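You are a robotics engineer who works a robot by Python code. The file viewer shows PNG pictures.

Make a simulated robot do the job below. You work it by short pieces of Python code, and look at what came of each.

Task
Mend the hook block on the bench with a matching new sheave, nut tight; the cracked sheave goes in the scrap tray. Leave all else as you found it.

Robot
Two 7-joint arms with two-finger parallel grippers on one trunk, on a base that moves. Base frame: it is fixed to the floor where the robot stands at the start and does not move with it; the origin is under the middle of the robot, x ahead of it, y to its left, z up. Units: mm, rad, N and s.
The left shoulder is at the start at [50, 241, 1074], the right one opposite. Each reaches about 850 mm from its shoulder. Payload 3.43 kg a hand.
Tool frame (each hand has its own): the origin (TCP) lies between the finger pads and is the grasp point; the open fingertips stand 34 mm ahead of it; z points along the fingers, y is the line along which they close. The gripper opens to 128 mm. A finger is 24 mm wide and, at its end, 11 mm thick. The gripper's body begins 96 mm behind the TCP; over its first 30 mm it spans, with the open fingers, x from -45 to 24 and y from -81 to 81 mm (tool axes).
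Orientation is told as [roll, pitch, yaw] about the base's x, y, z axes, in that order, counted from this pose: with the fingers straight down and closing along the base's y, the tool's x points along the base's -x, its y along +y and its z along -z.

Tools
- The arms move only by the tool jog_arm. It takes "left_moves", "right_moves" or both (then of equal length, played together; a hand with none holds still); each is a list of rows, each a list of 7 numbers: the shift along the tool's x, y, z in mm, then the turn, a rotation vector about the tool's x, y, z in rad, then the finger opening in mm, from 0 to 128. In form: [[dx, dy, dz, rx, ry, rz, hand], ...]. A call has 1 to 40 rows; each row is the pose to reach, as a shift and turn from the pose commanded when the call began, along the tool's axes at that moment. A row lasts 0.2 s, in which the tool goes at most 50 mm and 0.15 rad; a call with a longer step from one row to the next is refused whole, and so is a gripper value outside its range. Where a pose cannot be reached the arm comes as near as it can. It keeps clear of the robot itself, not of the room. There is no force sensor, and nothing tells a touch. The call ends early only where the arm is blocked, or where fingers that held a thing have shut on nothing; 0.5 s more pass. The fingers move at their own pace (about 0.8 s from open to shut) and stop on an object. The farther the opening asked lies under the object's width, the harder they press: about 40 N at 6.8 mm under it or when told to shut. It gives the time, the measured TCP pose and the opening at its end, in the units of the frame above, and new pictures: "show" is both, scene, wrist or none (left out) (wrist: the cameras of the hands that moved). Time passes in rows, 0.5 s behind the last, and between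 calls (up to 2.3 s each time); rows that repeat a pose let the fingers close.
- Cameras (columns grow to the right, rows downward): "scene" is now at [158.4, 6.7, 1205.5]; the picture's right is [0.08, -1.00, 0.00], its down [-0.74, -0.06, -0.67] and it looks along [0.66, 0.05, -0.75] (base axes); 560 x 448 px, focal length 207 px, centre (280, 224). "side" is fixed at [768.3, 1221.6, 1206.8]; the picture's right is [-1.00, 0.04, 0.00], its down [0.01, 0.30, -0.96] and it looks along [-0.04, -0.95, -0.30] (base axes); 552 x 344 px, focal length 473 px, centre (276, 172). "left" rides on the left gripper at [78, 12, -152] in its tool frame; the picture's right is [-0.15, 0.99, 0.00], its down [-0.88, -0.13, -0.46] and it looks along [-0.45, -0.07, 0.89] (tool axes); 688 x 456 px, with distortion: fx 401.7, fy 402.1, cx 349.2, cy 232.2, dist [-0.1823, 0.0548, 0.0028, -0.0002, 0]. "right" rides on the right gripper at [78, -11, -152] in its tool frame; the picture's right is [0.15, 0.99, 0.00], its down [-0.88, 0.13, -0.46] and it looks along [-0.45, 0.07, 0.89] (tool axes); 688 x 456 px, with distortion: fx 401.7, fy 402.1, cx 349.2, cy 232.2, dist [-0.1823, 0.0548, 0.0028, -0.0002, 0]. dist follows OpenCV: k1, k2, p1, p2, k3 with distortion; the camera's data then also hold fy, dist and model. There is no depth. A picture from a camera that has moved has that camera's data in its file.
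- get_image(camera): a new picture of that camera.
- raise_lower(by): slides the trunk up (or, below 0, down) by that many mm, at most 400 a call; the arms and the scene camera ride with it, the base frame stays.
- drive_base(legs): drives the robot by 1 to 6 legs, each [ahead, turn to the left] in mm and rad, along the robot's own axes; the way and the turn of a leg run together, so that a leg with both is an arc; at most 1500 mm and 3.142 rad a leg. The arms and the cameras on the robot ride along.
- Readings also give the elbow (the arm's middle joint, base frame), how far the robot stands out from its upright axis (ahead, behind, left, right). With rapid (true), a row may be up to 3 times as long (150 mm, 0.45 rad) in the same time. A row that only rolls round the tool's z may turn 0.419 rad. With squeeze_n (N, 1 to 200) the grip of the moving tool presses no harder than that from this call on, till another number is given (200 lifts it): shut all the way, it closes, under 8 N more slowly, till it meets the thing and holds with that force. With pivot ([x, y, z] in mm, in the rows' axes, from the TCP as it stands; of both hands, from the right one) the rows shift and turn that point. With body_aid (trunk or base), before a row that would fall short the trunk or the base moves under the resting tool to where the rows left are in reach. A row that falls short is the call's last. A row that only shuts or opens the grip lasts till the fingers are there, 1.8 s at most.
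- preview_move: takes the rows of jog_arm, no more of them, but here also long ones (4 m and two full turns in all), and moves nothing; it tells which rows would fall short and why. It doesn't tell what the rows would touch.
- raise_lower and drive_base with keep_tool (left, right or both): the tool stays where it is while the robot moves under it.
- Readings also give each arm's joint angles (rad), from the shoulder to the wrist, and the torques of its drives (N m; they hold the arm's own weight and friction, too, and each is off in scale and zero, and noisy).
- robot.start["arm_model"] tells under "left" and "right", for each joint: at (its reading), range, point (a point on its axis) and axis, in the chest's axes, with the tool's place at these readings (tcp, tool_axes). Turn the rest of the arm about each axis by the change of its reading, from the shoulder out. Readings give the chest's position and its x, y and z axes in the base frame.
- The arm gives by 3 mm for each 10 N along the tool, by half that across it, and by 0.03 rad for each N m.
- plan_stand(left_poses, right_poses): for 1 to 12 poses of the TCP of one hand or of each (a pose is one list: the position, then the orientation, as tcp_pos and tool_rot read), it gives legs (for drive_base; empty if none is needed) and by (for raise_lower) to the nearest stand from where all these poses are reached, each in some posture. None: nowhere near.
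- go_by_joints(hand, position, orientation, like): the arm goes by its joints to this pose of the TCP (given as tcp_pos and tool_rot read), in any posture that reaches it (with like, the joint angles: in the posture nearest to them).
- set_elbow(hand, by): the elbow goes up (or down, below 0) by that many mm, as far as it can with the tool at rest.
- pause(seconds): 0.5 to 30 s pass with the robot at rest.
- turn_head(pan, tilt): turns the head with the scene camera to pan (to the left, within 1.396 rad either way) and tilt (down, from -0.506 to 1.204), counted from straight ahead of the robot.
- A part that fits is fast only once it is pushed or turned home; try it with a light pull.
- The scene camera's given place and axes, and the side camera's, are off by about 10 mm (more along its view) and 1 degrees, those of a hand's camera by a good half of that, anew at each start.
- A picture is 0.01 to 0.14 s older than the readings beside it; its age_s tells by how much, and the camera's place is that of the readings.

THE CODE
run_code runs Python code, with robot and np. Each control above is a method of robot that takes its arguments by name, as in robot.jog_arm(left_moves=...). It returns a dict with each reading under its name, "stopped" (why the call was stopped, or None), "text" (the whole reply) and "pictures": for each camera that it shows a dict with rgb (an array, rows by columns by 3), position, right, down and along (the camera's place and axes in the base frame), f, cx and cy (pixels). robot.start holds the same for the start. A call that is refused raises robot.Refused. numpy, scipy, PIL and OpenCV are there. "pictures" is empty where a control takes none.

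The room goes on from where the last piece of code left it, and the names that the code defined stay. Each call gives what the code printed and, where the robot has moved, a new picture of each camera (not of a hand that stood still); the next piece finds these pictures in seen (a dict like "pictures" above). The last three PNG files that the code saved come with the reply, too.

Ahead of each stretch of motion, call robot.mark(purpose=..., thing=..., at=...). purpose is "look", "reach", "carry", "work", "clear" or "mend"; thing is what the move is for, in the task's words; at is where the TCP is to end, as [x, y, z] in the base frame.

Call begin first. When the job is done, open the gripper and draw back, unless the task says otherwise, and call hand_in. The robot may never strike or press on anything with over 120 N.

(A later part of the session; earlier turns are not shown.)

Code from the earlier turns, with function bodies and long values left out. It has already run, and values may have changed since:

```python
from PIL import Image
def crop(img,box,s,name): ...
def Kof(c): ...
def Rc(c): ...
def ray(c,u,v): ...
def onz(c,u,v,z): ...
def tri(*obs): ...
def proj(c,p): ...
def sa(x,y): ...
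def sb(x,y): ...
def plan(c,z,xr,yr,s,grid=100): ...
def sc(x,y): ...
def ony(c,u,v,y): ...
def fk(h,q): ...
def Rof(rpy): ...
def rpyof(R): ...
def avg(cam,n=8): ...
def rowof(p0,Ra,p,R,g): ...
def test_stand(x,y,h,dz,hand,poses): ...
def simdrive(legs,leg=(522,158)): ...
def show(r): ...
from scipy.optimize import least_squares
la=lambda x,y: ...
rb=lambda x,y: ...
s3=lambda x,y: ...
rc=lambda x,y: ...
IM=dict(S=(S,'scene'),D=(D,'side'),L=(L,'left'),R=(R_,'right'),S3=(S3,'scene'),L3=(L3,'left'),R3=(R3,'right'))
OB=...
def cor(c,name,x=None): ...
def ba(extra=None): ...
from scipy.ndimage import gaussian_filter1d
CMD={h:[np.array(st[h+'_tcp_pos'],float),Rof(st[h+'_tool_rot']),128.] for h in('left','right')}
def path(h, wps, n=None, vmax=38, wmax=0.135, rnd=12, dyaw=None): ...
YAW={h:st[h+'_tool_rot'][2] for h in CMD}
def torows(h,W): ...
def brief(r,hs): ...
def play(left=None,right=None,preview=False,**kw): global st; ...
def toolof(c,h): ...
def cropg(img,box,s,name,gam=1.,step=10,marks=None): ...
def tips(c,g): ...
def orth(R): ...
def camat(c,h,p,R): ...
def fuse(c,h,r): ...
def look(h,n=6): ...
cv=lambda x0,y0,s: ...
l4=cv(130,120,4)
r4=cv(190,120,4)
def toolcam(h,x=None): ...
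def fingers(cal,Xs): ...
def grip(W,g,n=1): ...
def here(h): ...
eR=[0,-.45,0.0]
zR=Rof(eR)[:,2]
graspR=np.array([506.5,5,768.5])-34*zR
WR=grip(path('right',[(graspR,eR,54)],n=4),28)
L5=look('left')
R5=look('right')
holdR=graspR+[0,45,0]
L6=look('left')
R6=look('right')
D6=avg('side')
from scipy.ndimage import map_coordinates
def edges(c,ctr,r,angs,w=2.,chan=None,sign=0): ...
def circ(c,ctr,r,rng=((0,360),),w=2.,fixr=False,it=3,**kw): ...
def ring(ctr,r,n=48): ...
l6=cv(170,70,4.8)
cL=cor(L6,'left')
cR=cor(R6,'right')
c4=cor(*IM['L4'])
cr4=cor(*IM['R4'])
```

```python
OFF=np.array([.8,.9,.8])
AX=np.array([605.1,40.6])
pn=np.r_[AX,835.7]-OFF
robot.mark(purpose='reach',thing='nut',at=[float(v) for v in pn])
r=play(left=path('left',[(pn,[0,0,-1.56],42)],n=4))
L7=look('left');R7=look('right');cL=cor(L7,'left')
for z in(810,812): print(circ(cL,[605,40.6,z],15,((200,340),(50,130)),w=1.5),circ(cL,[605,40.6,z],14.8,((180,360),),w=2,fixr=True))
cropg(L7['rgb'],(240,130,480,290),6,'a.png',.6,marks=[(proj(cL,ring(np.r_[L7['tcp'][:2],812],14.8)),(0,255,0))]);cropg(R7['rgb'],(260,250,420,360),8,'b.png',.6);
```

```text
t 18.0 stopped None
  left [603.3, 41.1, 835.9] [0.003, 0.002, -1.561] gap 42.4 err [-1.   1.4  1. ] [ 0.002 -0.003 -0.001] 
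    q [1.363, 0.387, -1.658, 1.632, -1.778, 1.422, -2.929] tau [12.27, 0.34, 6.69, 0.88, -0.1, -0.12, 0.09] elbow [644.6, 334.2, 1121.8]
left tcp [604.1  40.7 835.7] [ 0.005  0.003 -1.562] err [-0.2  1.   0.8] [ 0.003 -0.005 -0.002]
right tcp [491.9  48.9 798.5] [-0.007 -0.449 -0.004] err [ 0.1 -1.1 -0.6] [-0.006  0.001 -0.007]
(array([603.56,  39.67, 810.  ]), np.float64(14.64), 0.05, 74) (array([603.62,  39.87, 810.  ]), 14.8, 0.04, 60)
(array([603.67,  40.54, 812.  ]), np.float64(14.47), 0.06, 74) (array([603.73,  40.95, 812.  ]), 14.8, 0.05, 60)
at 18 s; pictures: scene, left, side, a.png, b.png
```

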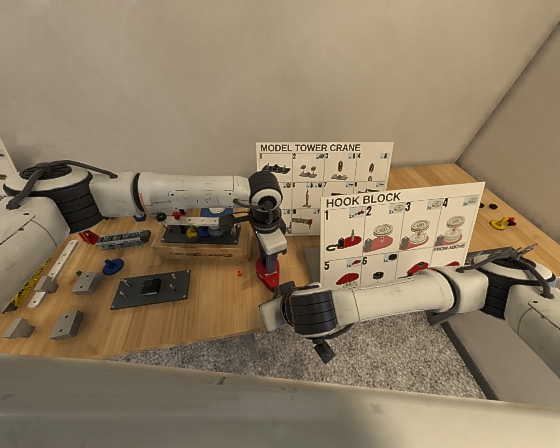

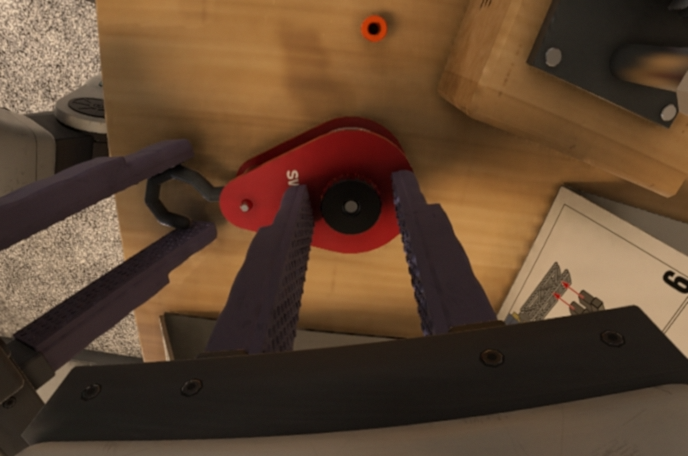

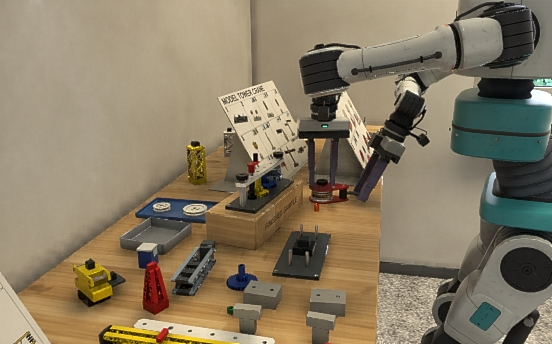

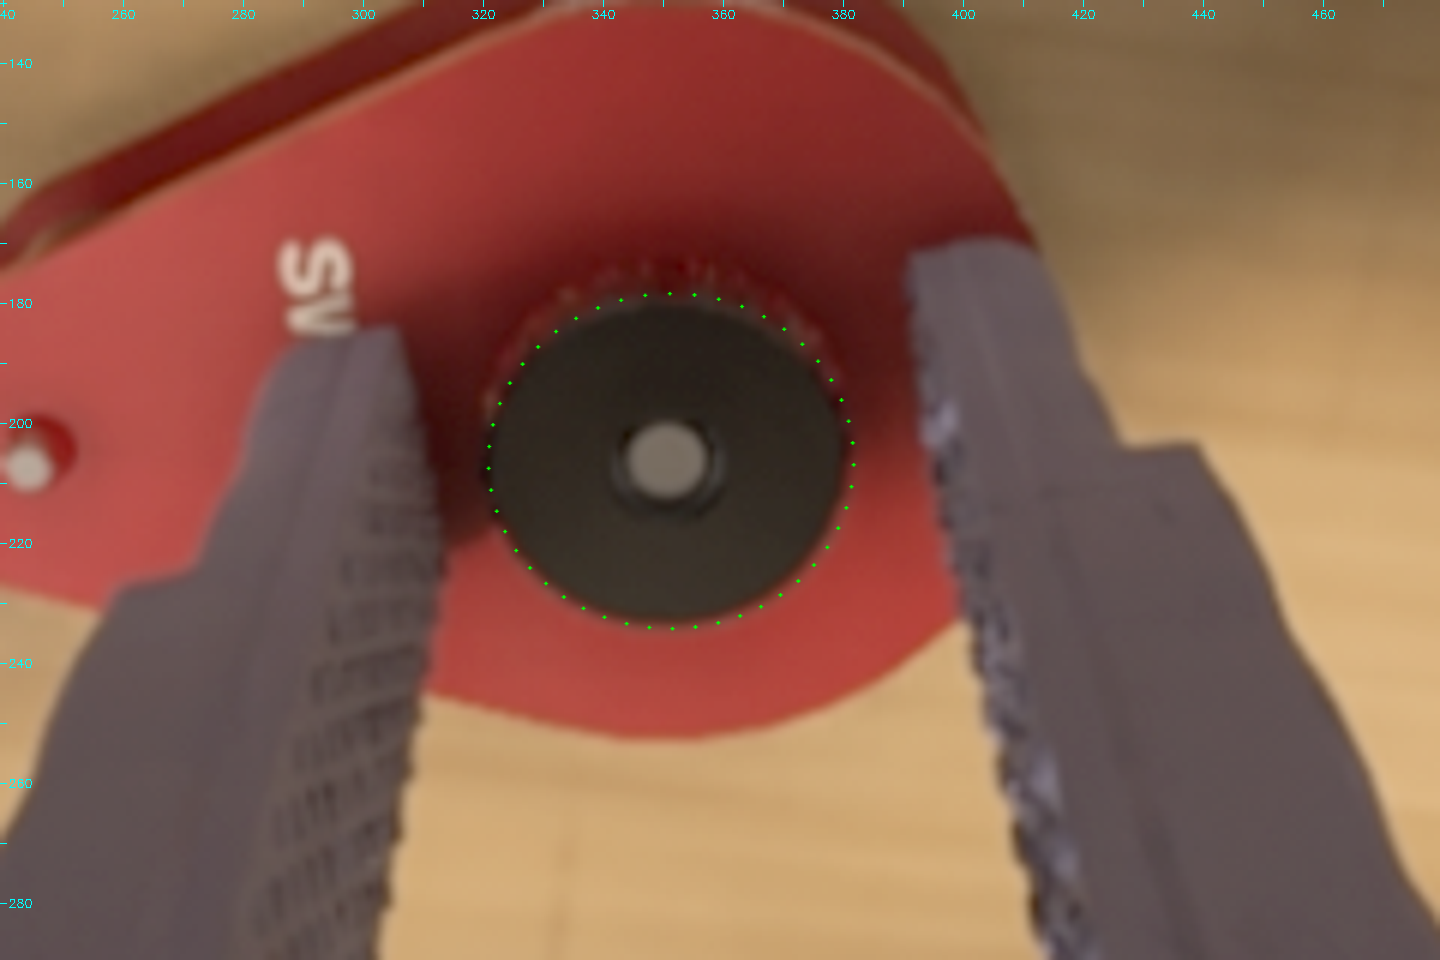

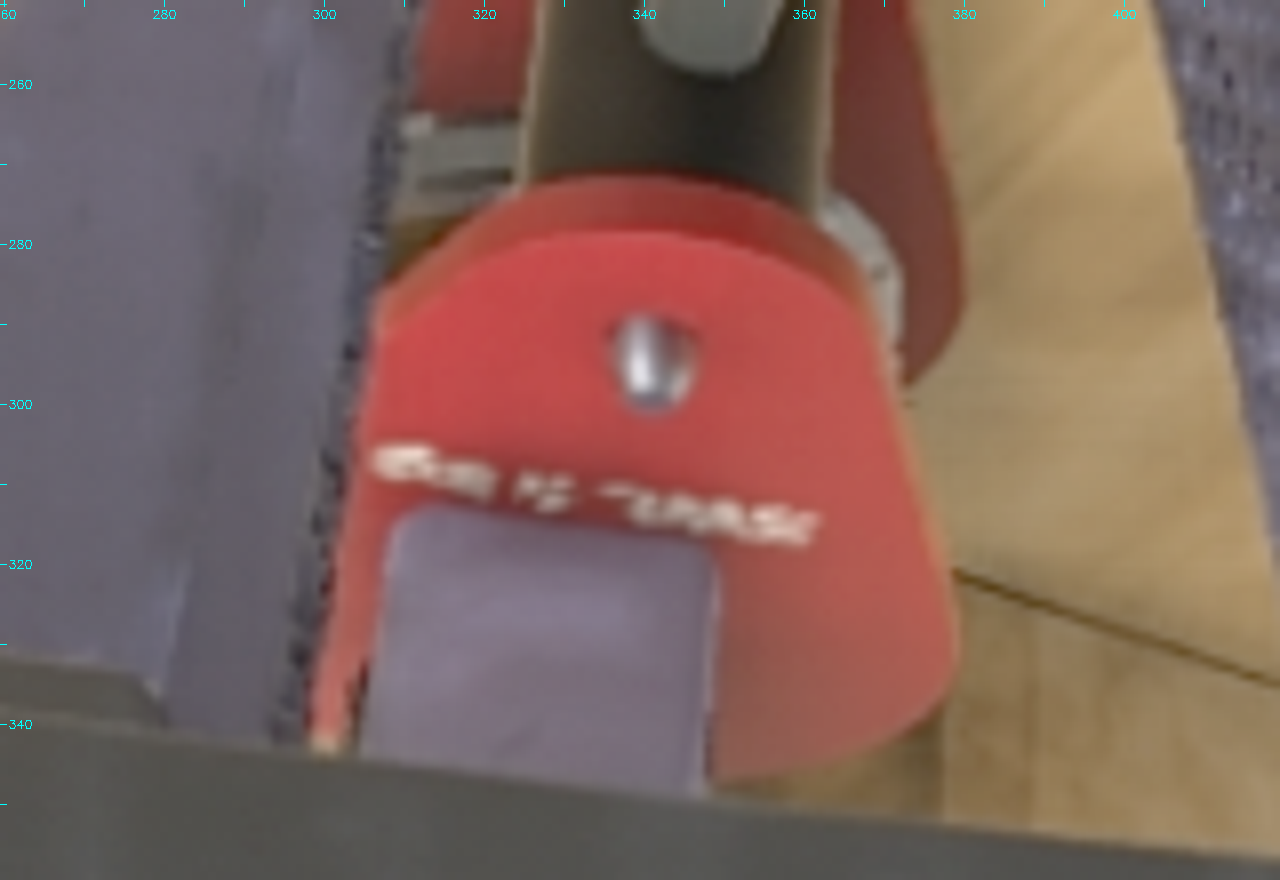

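```python
def roll(w0,yaw1,dz=0,wmax=.38,dxy=(0,0),g1=None,n=None):
    w0=np.array(w0,float).reshape(-1,7)[-1];d=yaw1-w0[5]
    n=n or max(2,int(np.ceil(abs(d)/wmax))+2)
    v=np.minimum(1,np.minimum(np.arange(n)+.5,n-.5-np.arange(n))/2.);u=np.cumsum(v)/v.sum()
    return w0+np.outer(u,[dxy[0],dxy[1],dz,0,0,d,0 if g1 is None else g1-w0[6]])
robot.mark(purpose='work',thing='nut',at=[float(v) for v in pn])
W=grip(here('left'),15)[1:];W=np.vstack([W,roll(W,0.01,.4,wmax=.25)])
r=play(left=W);brief(r,['right'])
L8=look('left');R8=look('right');cL=cor(L8,'left')
cropg(L8['rgb'],(240,100,480,290),5,'a.png',.6,marks=[(proj(cL,ring(np.r_[L8['tcp'][:2],812],14.8)),(0,255,0))]);cropg(R8['rgb'],(260,250,420,360),8,'b.png',.6);
```

```text
t 20.8 stopped None
  left [603.8, 41.2, 836.1] [0.006, 0.005, 0.012] gap 27.9 err [-0.5  1.5  0.8] [0.006 0.005 0.002] 
    q [1.283, 0.387, -1.553, 1.623, -1.838, 1.499, -1.381] tau [12.6, -1.11, 7.89, 0.64, -0.49, -0.84, 0.11] elbow [638.4, 337.8, 1097.9]
t 20.8 stopped None
  right [491.1, 48.5, 798.8] [-0.005, -0.45, -0.006] gap 41.5 err [-0.6 -1.5 -0.3] [-0.005  0.    -0.008] 
    q [1.051, 0.346, -1.74, 2.103, -2.606, 1.435, -1.792] tau [7.71, -1.95, 4.96, 3.95, 0.02, -0.57, -0.11] elbow [295.3, -234.2, 1031.8]
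left tcp [604.9  41.2 835.7] [0.007 0.005 0.012] err [0.6 1.5 0.4] [0.007 0.005 0.002]
right tcp [491.3  48.5 798.3] [-0.006 -0.449 -0.005] err [-0.4 -1.5 -0.8] [-0.006  0.001 -0.008]
at 21 s; pictures: scene, left, side, a.png, b.png
```

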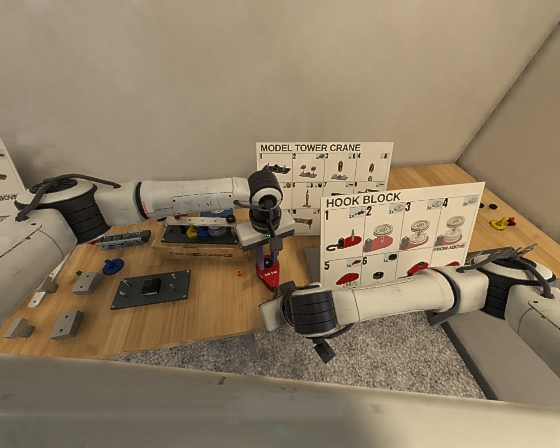

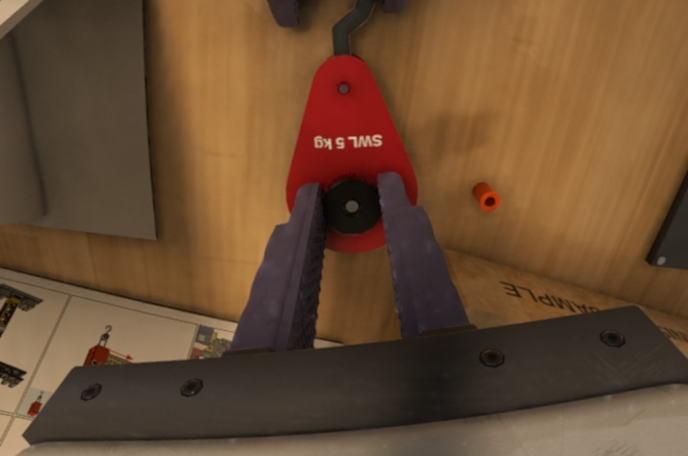

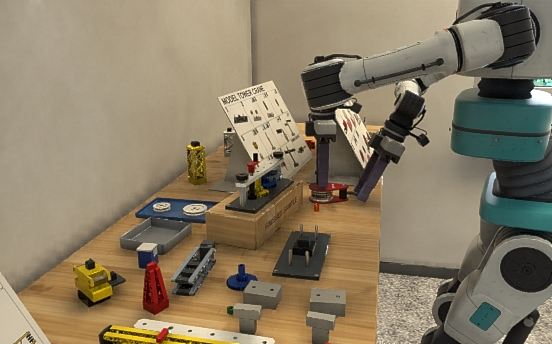

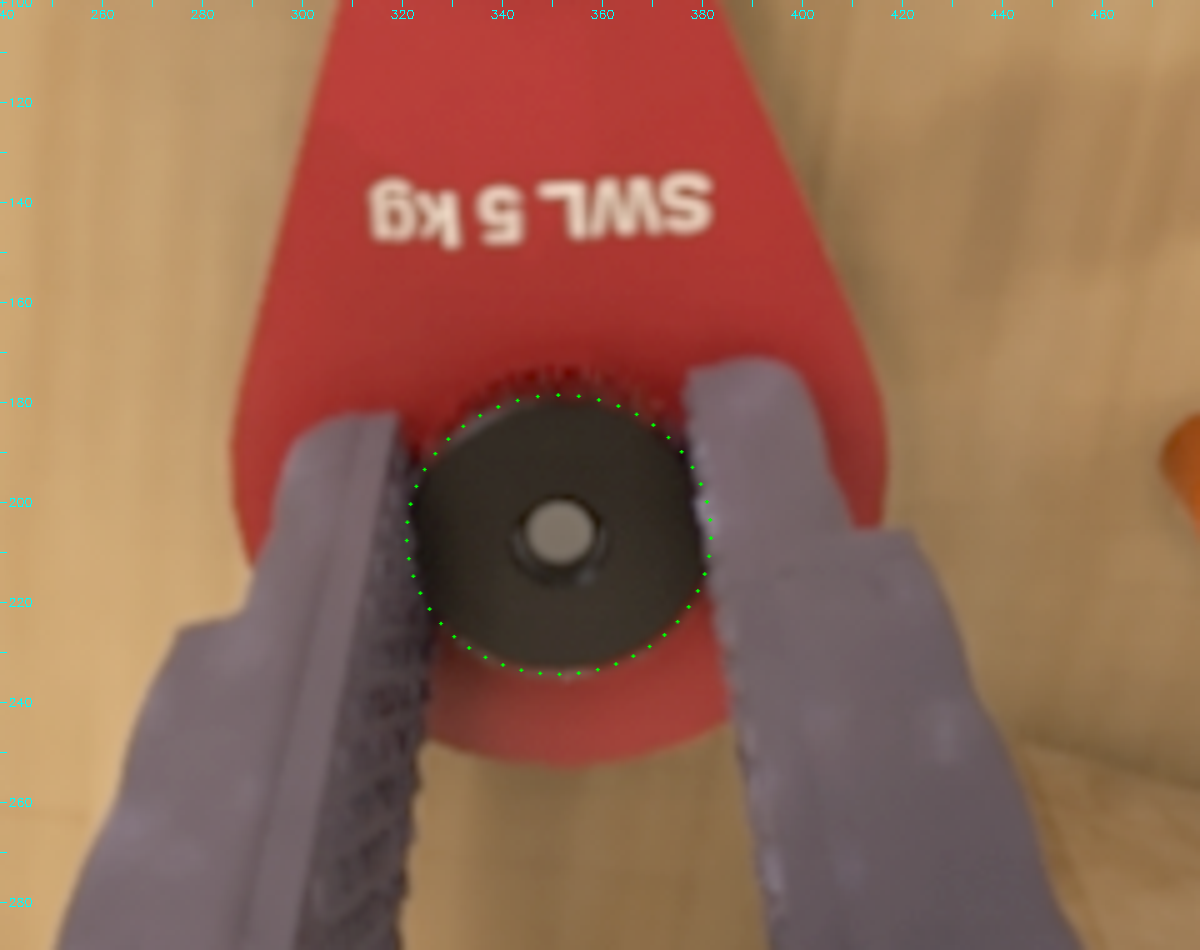

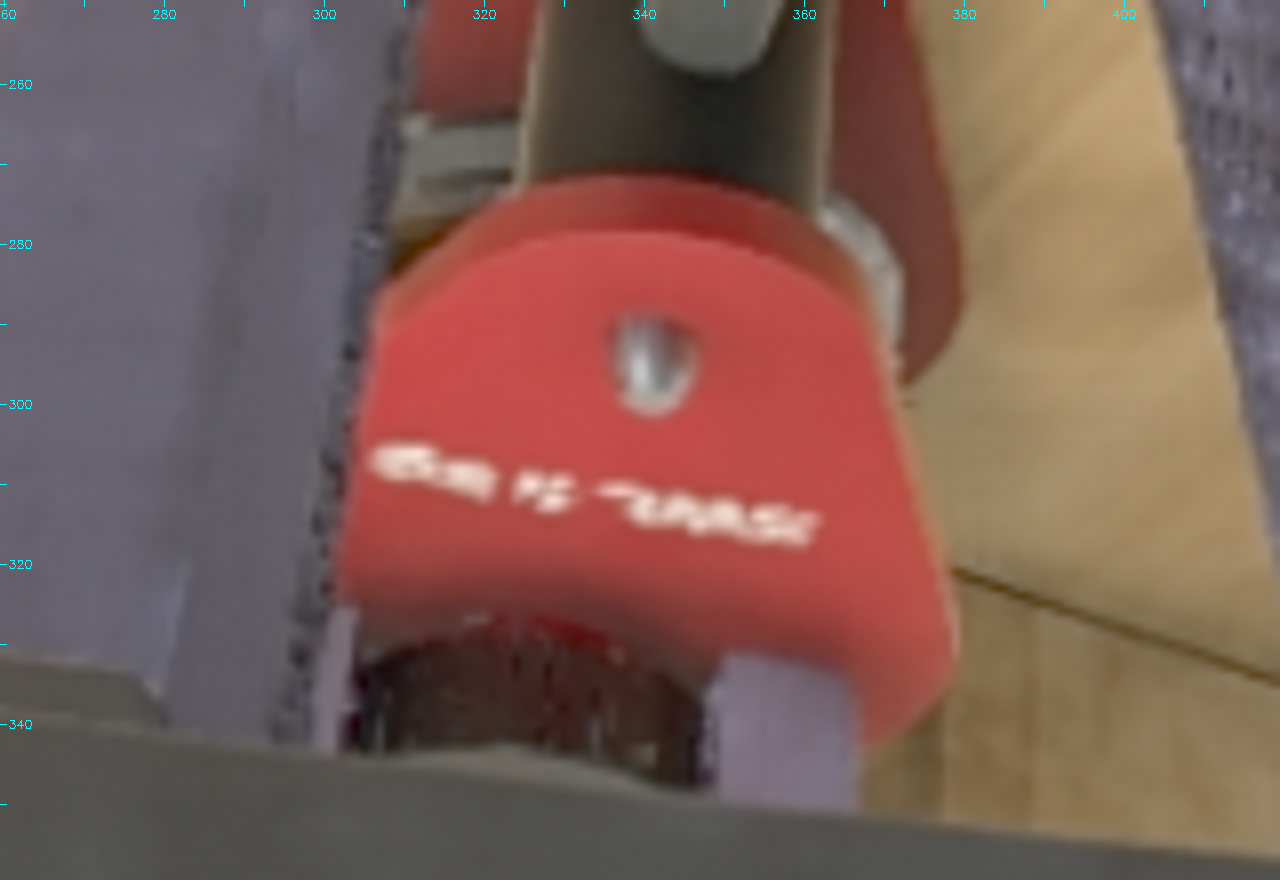

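```python
W=roll(here('left'),4.3,1.2,dxy=(-.3,.4));play(left=W,preview=True)
r=play(left=W);brief(r,['right'])
L9=look('left');R9=look('right');cL=cor(L9,'left')
cropg(L9['rgb'],(280,150,420,260),8,'a.png',.6,marks=[(proj(cL,ring(np.r_[L9['tcp'][:2],L9['tcp'][2]-23.7],14.8)),(0,255,0))]);cropg(R9['rgb'],(260,250,420,360),8,'b.png',.6);
```

```text
left hand would fall short: row 10, 11, 12, 13, 14 (row 10: joint 7 at its end (1 is at the shoulder); short by 0.0 mm and 1.396 rad; another posture of the arm reaches the last pose; with body_aid the robot looks for a place from which the rows are in reach)
t 24.0 stopped None
  left [604.8, 41.6, 837.4] [0.003, -0.001, -1.981] gap 27.9 err [0.8 1.5 0.9] [-0.002 -0.002  0.002] 
    q [0.932, 0.309, -1.094, 1.634, -2.178, 1.813, 2.766] tau [11.51, -0.98, 6.27, 3.22, -0.1, -0.25, 0.09] elbow [597.8, 333.5, 1013.0]
t 24.0 stopped None
  right [491.1, 48.4, 798.7] [-0.007, -0.45, -0.006] gap 41.5 err [-0.6 -1.6 -0.4] [-0.006  0.    -0.009] 
    q [1.051, 0.344, -1.74, 2.103, -2.608, 1.436, -1.792] tau [7.88, -2.28, 4.86, 4.12, 0.02, -0.39, 0.0] elbow [295.3, -234.2, 1031.8]
left tcp [604.4  41.1 836.7] [ 0.002 -0.001 -1.981] err [0.4 1.  0.2] [-0.002 -0.002  0.002]
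right tcp [491.3  48.4 798.3] [-0.008 -0.449 -0.005] err [-0.4 -1.6 -0.8] [-0.007  0.001 -0.008]
at 24 s; pictures: scene, left, side, a.png, b.png
```

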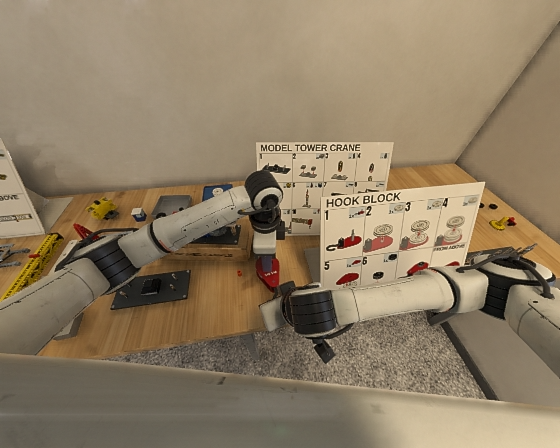

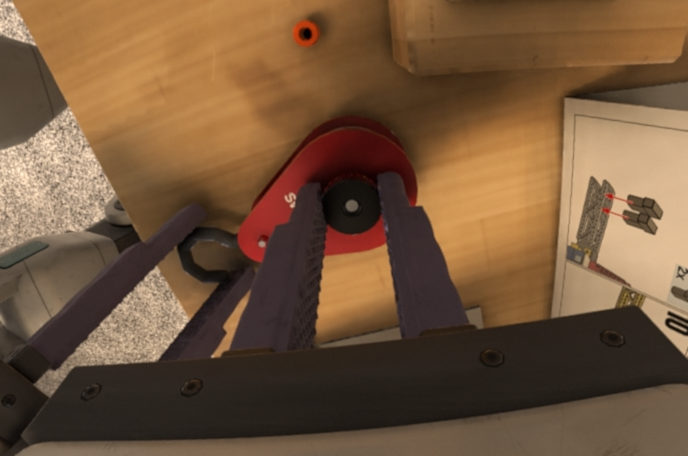

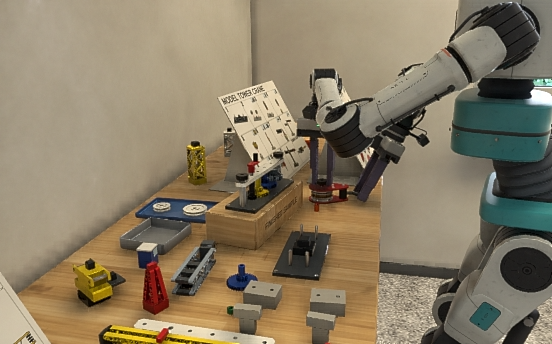

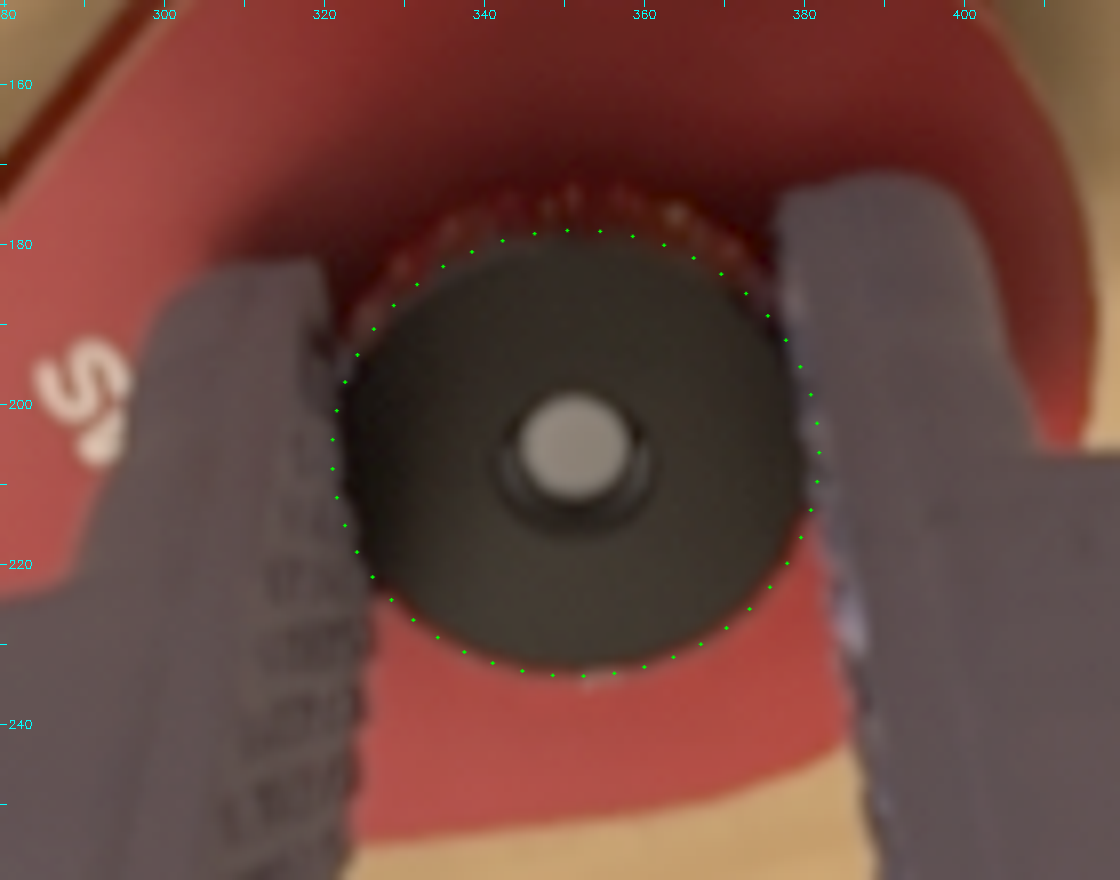

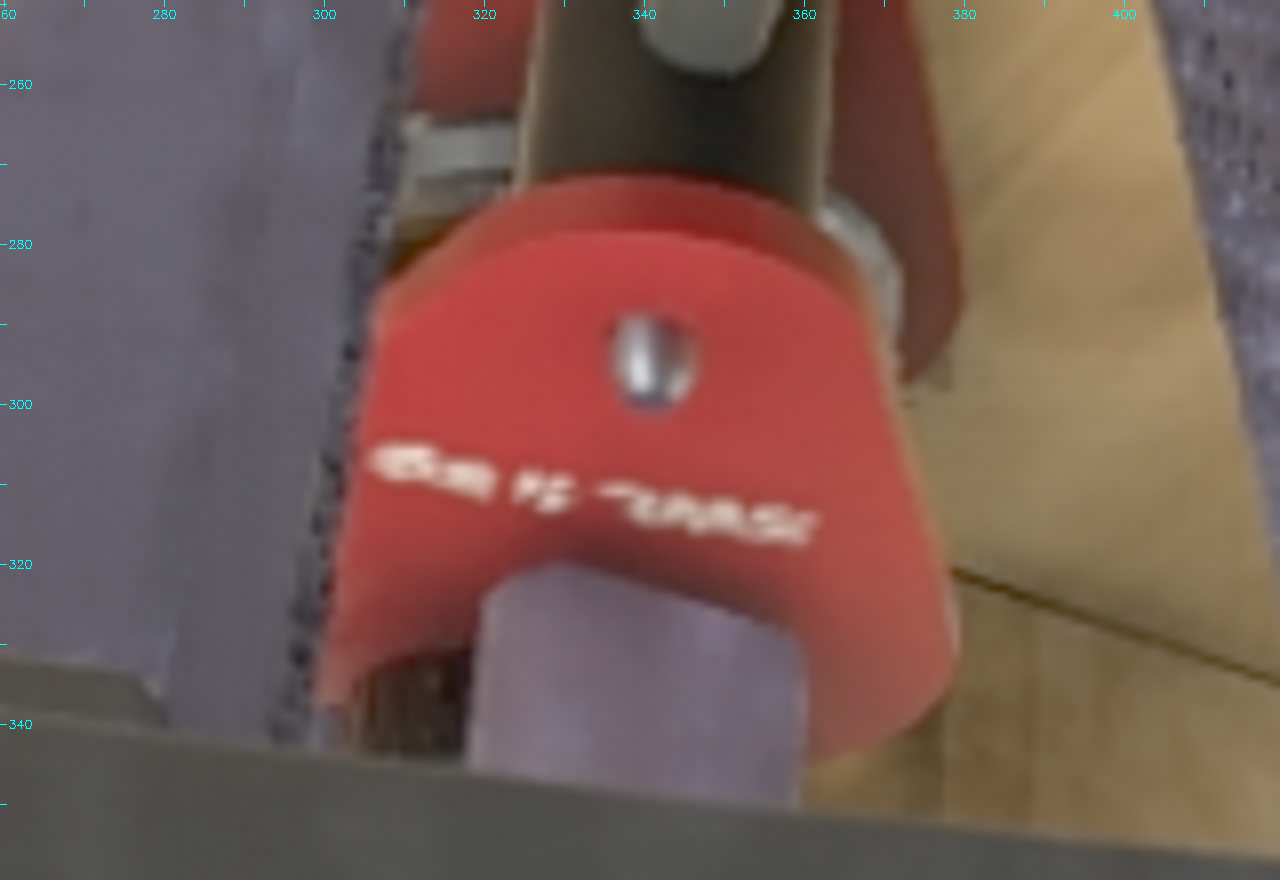

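```python
TC=toolcam('left')
def studinfo(c):
    t=dict(TC);t['rgb']=c['rgb']
    n=circ(t,[0,0,23.7],14.5,((135,225),),w=1.5,fixr=True)
    s=circ(t,[studinfo.x,0,23.7],3.2,((100,260),),w=1.2,fixr=True,chan=[1,1,1],sign=-1);studinfo.x=s[0][0]
    print('nut',n,'stud',s,'depth',round((s[0][0]-n[0][0])/.445,2))
studinfo.x=.3
for c in(L7,L8,L9): studinfo(c)
TURN=4.3+1.56;NZ0=pn[2];PITCH=1.25
def stroke_off(extra=.6,y0=-1.42,y1=4.33):
    global TURN
    W=grip(here('left'),38)[1:]
    zt=NZ0+PITCH*TURN/2/np.pi
    W=np.vstack([W,roll(W,y0,zt-W[-1,2],wmax=.4)]);W=grip(W,15)
    W=np.vstack([W,roll(W,y1,PITCH*(y1-y0)/2/np.pi+extra,wmax=.4)])
    r=play(left=W);TURN+=y1-y0;brief(r,['right'])
    a=look('left');b=look('right');studinfo(a);print('turns',TURN/2/np.pi)
    Image.fromarray(np.hstack([cropg(a['rgb'],(280,150,420,260),5,None,.6),cropg(b['rgb'],(260,250,420,360),5,None,.6)])).save('a.png');return a,b
L10,R10=stroke_off()
```

```text
nut (array([-0.2, -0.5, 23.7]), 14.5, 0.04, 30) stud (array([ 0.7 , -0.43, 23.7 ]), 3.2, 0.07, 54) depth 2.02
nut (array([-0.2 ,  0.27, 23.7 ]), 14.5, 0.06, 30) stud (array([ 0.76,  0.04, 23.7 ]), 3.2, 0.06, 54) depth 2.16
nut (array([-0.3 , -0.06, 23.7 ]), 14.5, 0.04, 30) stud (array([ 1.05,  0.  , 23.7 ]), 3.2, 0.06, 54) depth 3.03
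t 32.8 stopped None
  left [605.5, 41.4, 838.5] [0.003, -0.002, -1.954] gap 27.9 err [1.5 1.3 0.7] [-0.003 -0.002 -0.001] 
    q [0.927, 0.307, -1.089, 1.634, -2.185, 1.815, 2.791] tau [11.7, -1.12, 6.12, 2.69, -0.24, -0.14, 0.1] elbow [597.0, 335.1, 1008.9]
t 32.8 stopped None
  right [492.8, 48.1, 798.7] [-0.006, -0.452, 0.0] gap 41.5 err [ 1.1 -1.9 -0.4] [-0.005 -0.002 -0.003] 
    q [1.049, 0.344, -1.744, 2.1, -2.611, 1.431, -1.796] tau [7.95, -1.63, 4.55, 3.94, 0.18, -0.21, 0.06] elbow [293.3, -234.3, 1034.5]
left tcp [604.8  40.8 837.9] [ 0.004 -0.002 -1.953] err [0.8 0.7 0.1] [-0.003 -0.003 -0.   ]
right tcp [493.   48.3 798.5] [-0.007 -0.451 -0.   ] err [ 1.3 -1.7 -0.6] [-0.006 -0.001 -0.003]
nut (array([ 0.62, -0.07, 23.7 ]), 14.5, 0.04, 30) stud (array([ 2.46,  0.03, 23.7 ]), 3.2, 0.06, 54) depth 4.13
turns 1.8477888892969048
at 33 s; pictures: scene, side, a.png
```

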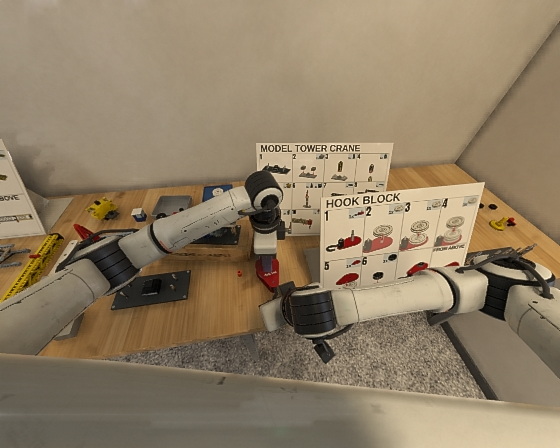

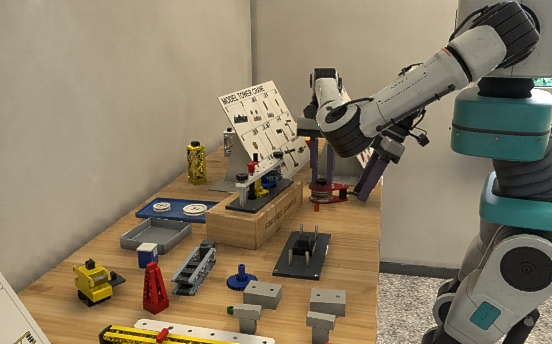

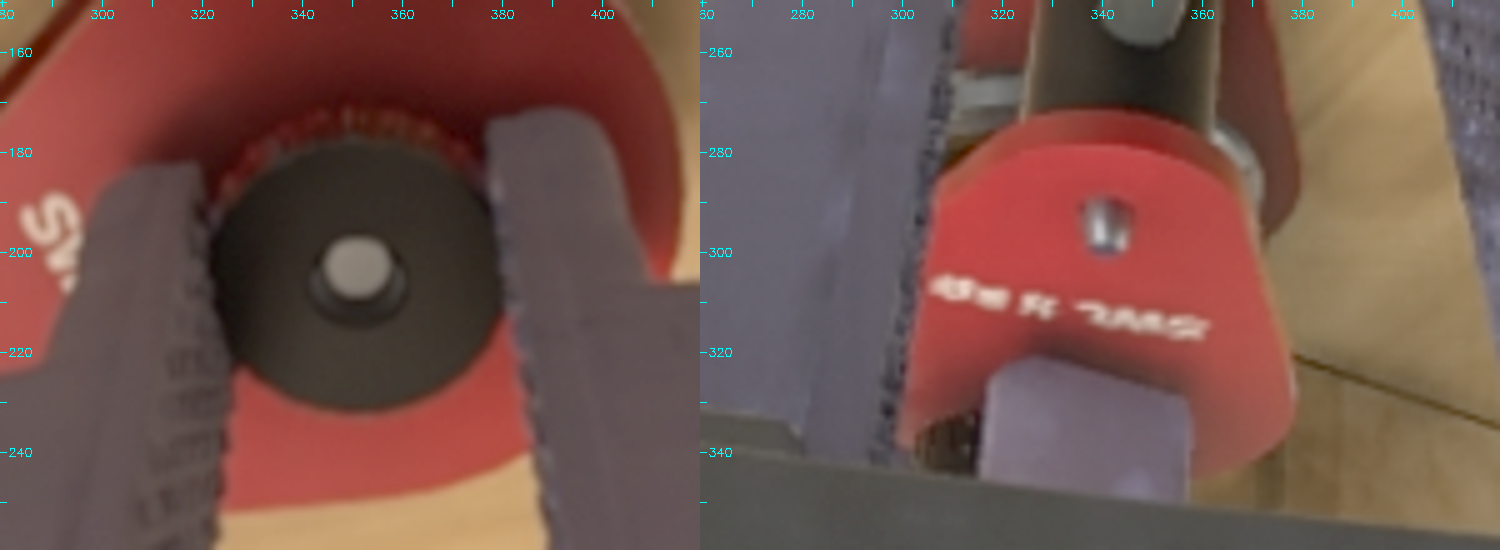

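```python
L11,R11=stroke_off(extra=.8)
```

```text
t 41.7 stopped None
  left [605.7, 41.6, 838.9] [-0.001, -0.003, -1.952] gap 28.7 err [ 1.7  1.5 -0.3] [-0.002  0.002  0.001] 
    q [0.946, 0.316, -1.108, 1.637, -2.161, 1.805, 2.805] tau [13.26, -1.08, 7.07, 2.75, -0.55, 0.02, 0.09] elbow [600.3, 336.2, 1017.8]
t 41.7 stopped None
  right [492.8, 48.2, 798.7] [-0.008, -0.452, 0.001] gap 41.5 err [ 1.1 -1.8 -0.4] [-0.007 -0.002 -0.002] 
    q [1.052, 0.344, -1.744, 2.103, -2.609, 1.433, -1.798] tau [8.22, -1.82, 4.42, 3.53, 0.22, -0.02, 0.11] elbow [294.5, -234.4, 1033.9]
left tcp [605.3  41.4 838.6] [-0.001 -0.003 -1.951] err [ 1.3  1.3 -0.5] [-0.002  0.002  0.002]
right tcp [493.   48.4 798.4] [-0.008 -0.451  0.001] err [ 1.3 -1.6 -0.7] [-0.007 -0.001 -0.002]
nut (array([ 0.44, -0.05, 23.7 ]), 14.5, 0.03, 30) stud (array([ 2.87,  0.16, 23.7 ]), 3.2, 0.07, 54) depth 5.46
turns 2.762929812075303
at 42 s; pictures: scene, side, a.png
```

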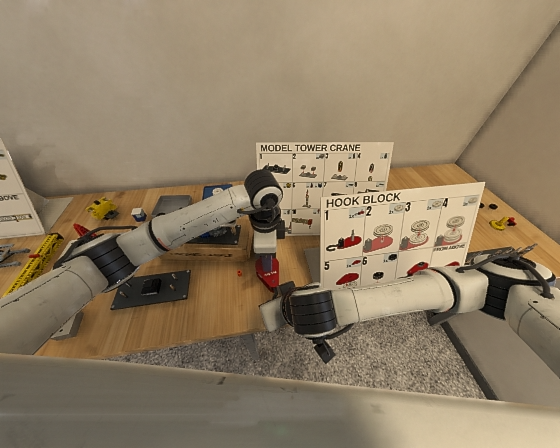

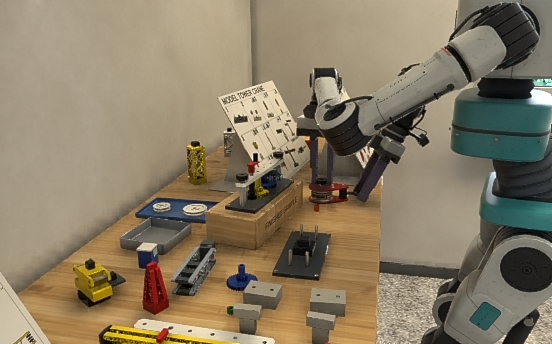

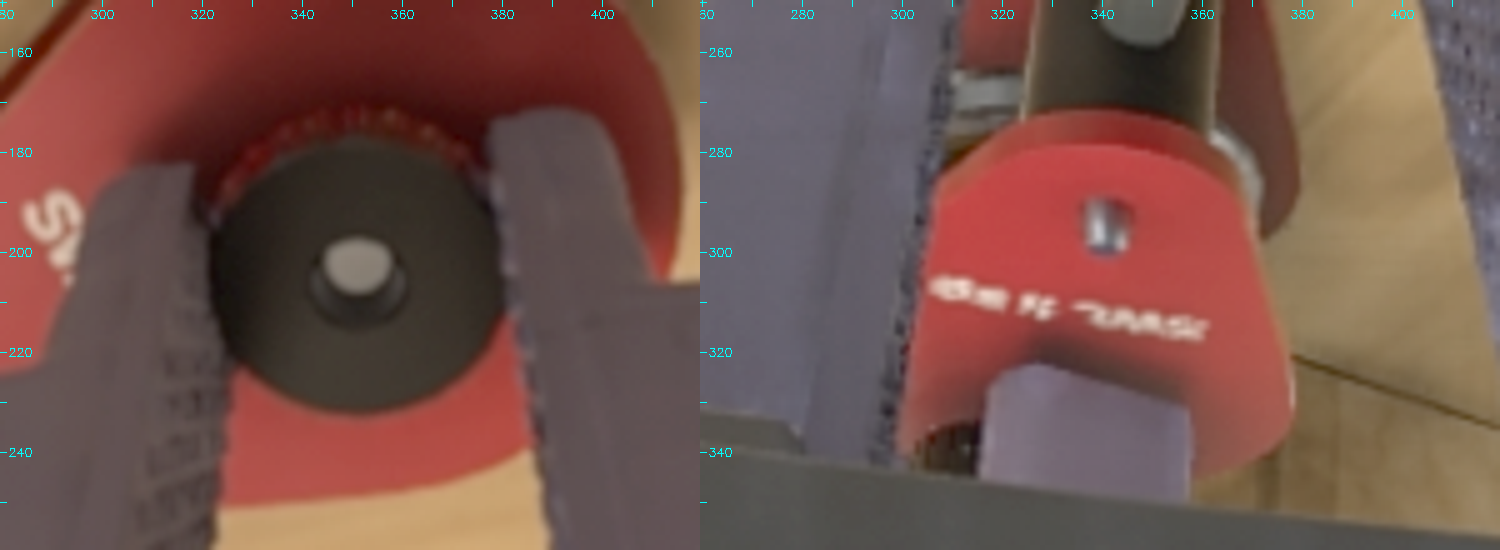

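```python
L12,R12=stroke_off(extra=.8)
```

```text
t 50.5 stopped None
  left [605.4, 40.9, 840.2] [-0.004, -0.002, -1.95] gap 28.2 err [ 1.4  0.8 -0.1] [-0.     0.004  0.003] 
    q [0.962, 0.319, -1.124, 1.634, -2.142, 1.796, 2.813] tau [11.99, -0.18, 5.74, 2.56, -0.41, 0.15, 0.09] elbow [604.2, 333.5, 1018.4]
t 50.5 stopped None
  right [492.8, 48.3, 798.7] [-0.008, -0.452, 0.001] gap 41.5 err [ 1.1 -1.7 -0.4] [-0.007 -0.002 -0.002] 
    q [1.052, 0.344, -1.742, 2.103, -2.608, 1.435, -1.798] tau [7.99, -1.05, 4.73, 3.85, 0.03, -0.26, 0.16] elbow [294.5, -234.4, 1033.9]
left tcp [605.2  40.1 840.1] [-0.002 -0.002 -1.95 ] err [ 1.2  0.  -0.2] [-0.001  0.003  0.004]
right tcp [493.   48.5 798.5] [-0.008 -0.451  0.001] err [ 1.3 -1.5 -0.6] [-0.007 -0.001 -0.002]
nut (array([ 1.15, -0.01, 23.7 ]), 14.5, 0.03, 30) stud (array([ 4.01,  0.21, 23.7 ]), 3.2, 0.09, 54) depth 6.43
turns 3.6780707348537014
at 50 s; pictures: scene, side, a.png
```

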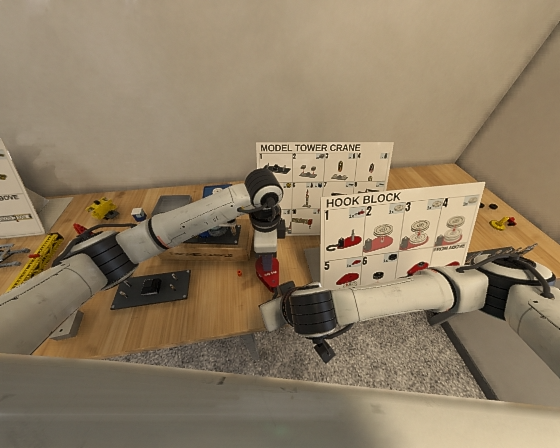

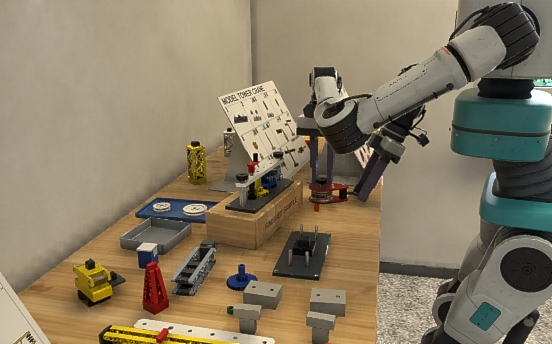

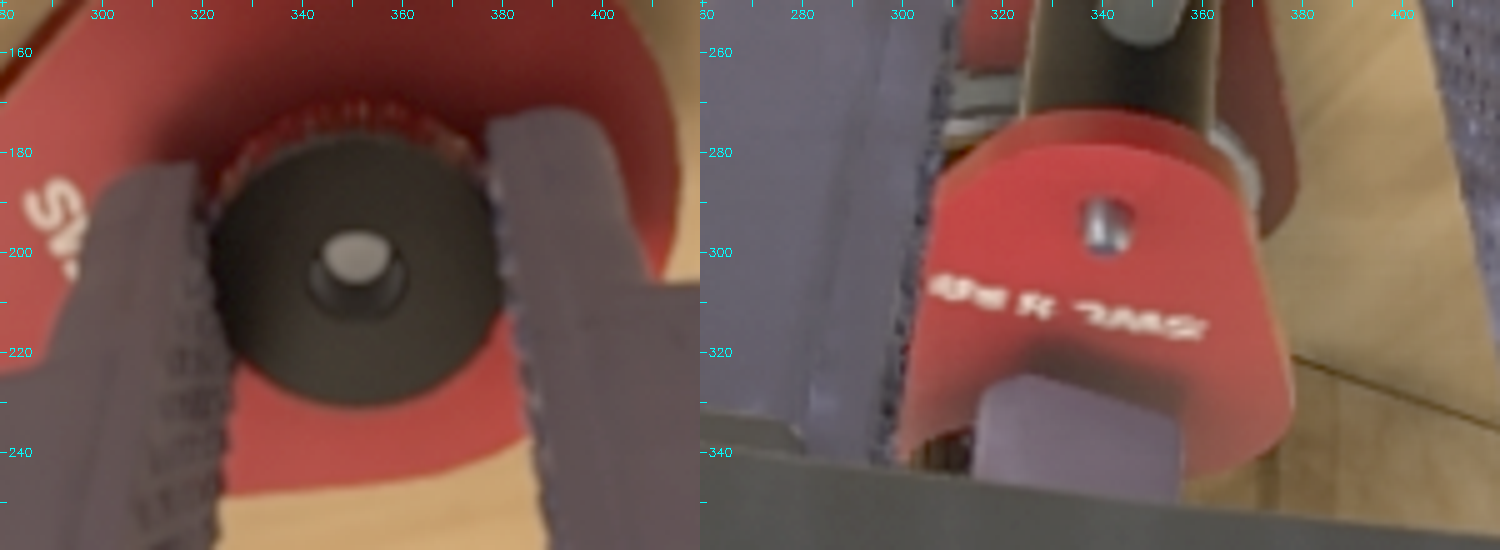

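```python
def line(w0,d,n=3,dyaw=0,g1=None):
    w0=np.array(w0,float).reshape(-1,7)[-1];u=(1-np.cos(np.pi*np.arange(1,n+1)/n))/2
    return w0+np.outer(u,[*d,0,0,dyaw,0 if g1 is None else g1-w0[6]])
def pair(bl=(280,150,420,260),br=(260,250,420,360),s=5):
    a=look('left');b=look('right')
    A=cropg(a['rgb'],bl,s,None,.6);B=cropg(b['rgb'],br,A.shape[0]/(br[3]-br[1])+1e-6,None,.6)
    Image.fromarray(np.hstack([A,B])).save('a.png');return a,b
r=play(left=line(here('left'),[0,0,2.],2));brief(r,['right'])
L13,R13=pair();studinfo.x+=.5;studinfo(L13)
```

```text
t 51.0 stopped None
  left [605.2, 41.1, 840.3] [-0.004, -0.002, -1.952] gap 28.2 err [ 1.2  1.  -2. ] [-0.     0.004  0.001] 
    q [0.951, 0.312, -1.108, 1.635, -2.155, 1.81, 2.806] tau [13.98, -1.1, 7.47, 3.43, -0.36, 0.13, -0.01] elbow [603.8, 335.4, 1014.6]
t 51.0 stopped None
  right [492.6, 48.5, 798.8] [-0.006, -0.45, 0.001] gap 41.5 err [ 0.9 -1.5 -0.3] [-0.005 -0.    -0.002] 
    q [1.052, 0.344, -1.742, 2.103, -2.606, 1.433, -1.798] tau [7.79, -0.57, 4.72, 3.3, -0.12, 0.05, 0.13] elbow [294.5, -234.4, 1033.9]
left tcp [604.9  40.8 839.9] [-0.003 -0.001 -1.951] err [ 0.9  0.7 -2.4] [0.001 0.003 0.002]
right tcp [492.7  48.5 798.8] [-0.006 -0.45   0.002] err [ 1.  -1.5 -0.4] [-0.006  0.    -0.001]
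nut (array([ 1.16, -0.02, 23.7 ]), 14.5, 0.02, 30) stud (array([ 4.01,  0.21, 23.7 ]), 3.2, 0.12, 54) depth 6.4
at 51 s; pictures: scene, side, a.png
```

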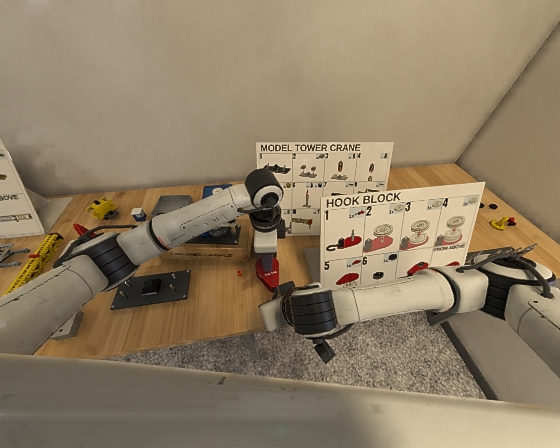

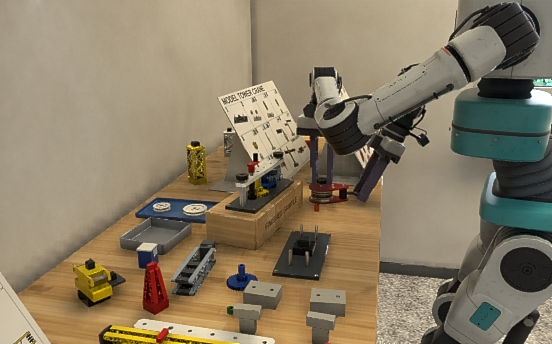

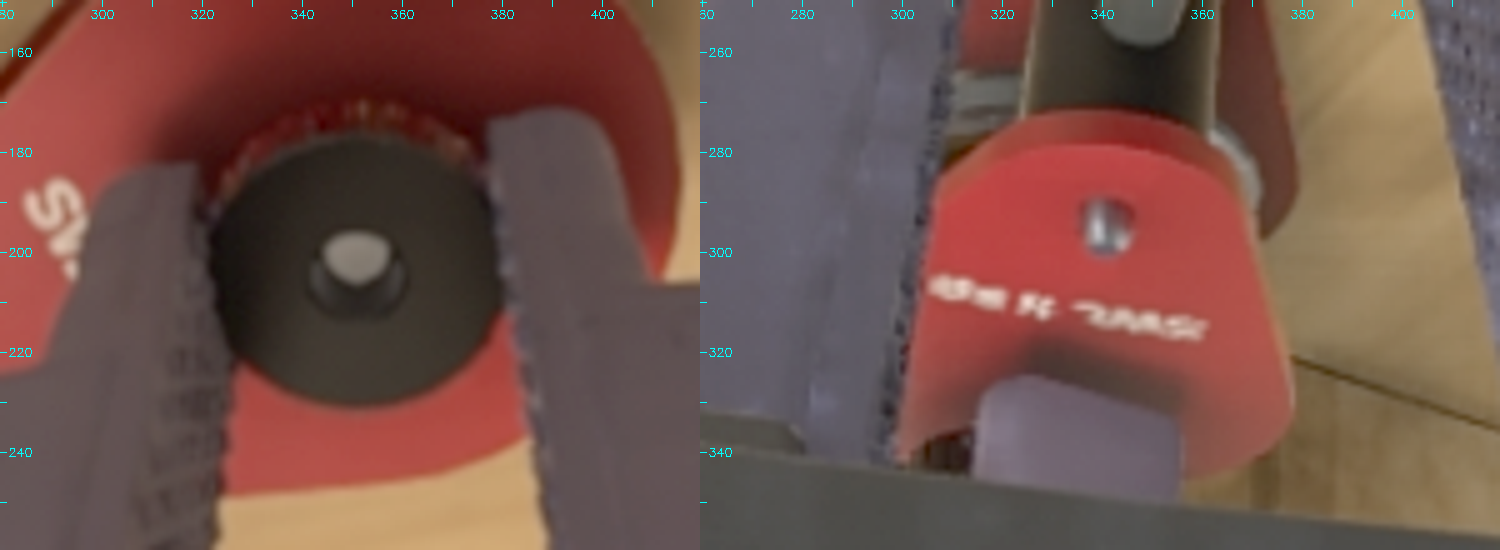

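```python
L14,R14=stroke_off(extra=1.8)
```

```text
t 59.6 stopped None
  left [605.5, 40.2, 843.6] [-0.003, 0.003, -1.949] gap 28.2 err [1.5 0.1 1.2] [0.004 0.002 0.004] 
    q [0.976, 0.316, -1.133, 1.63, -2.135, 1.803, 2.82] tau [12.5, -0.18, 5.66, 1.99, -0.31, 0.01, 0.0] elbow [602.6, 333.3, 1021.8]
t 59.6 stopped None
  right [492.7, 48.3, 798.7] [-0.006, -0.452, 0.001] gap 41.9 err [ 1.  -1.7 -0.4] [-0.005 -0.002 -0.002] 
    q [1.051, 0.344, -1.744, 2.101, -2.609, 1.433, -1.796] tau [8.27, -1.82, 4.62, 3.27, 0.22, -0.04, 0.08] elbow [294.2, -233.9, 1033.9]
left tcp [605.4  40.  842.9] [-0.002  0.004 -1.948] err [ 1.4 -0.1  0.4] [ 0.005 -0.     0.005]
right tcp [492.6  48.7 798. ] [-0.008 -0.45   0.001] err [ 0.9 -1.3 -1.1] [-0.007 -0.    -0.002]
nut (array([ 1.41,  0.01, 23.7 ]), 14.5, 0.02, 30) stud (array([ 4.81, -0.21, 23.7 ]), 3.2, 0.1, 54) depth 7.64
turns 4.593211657632099
at 60 s; pictures: scene, left, side, a.png
```

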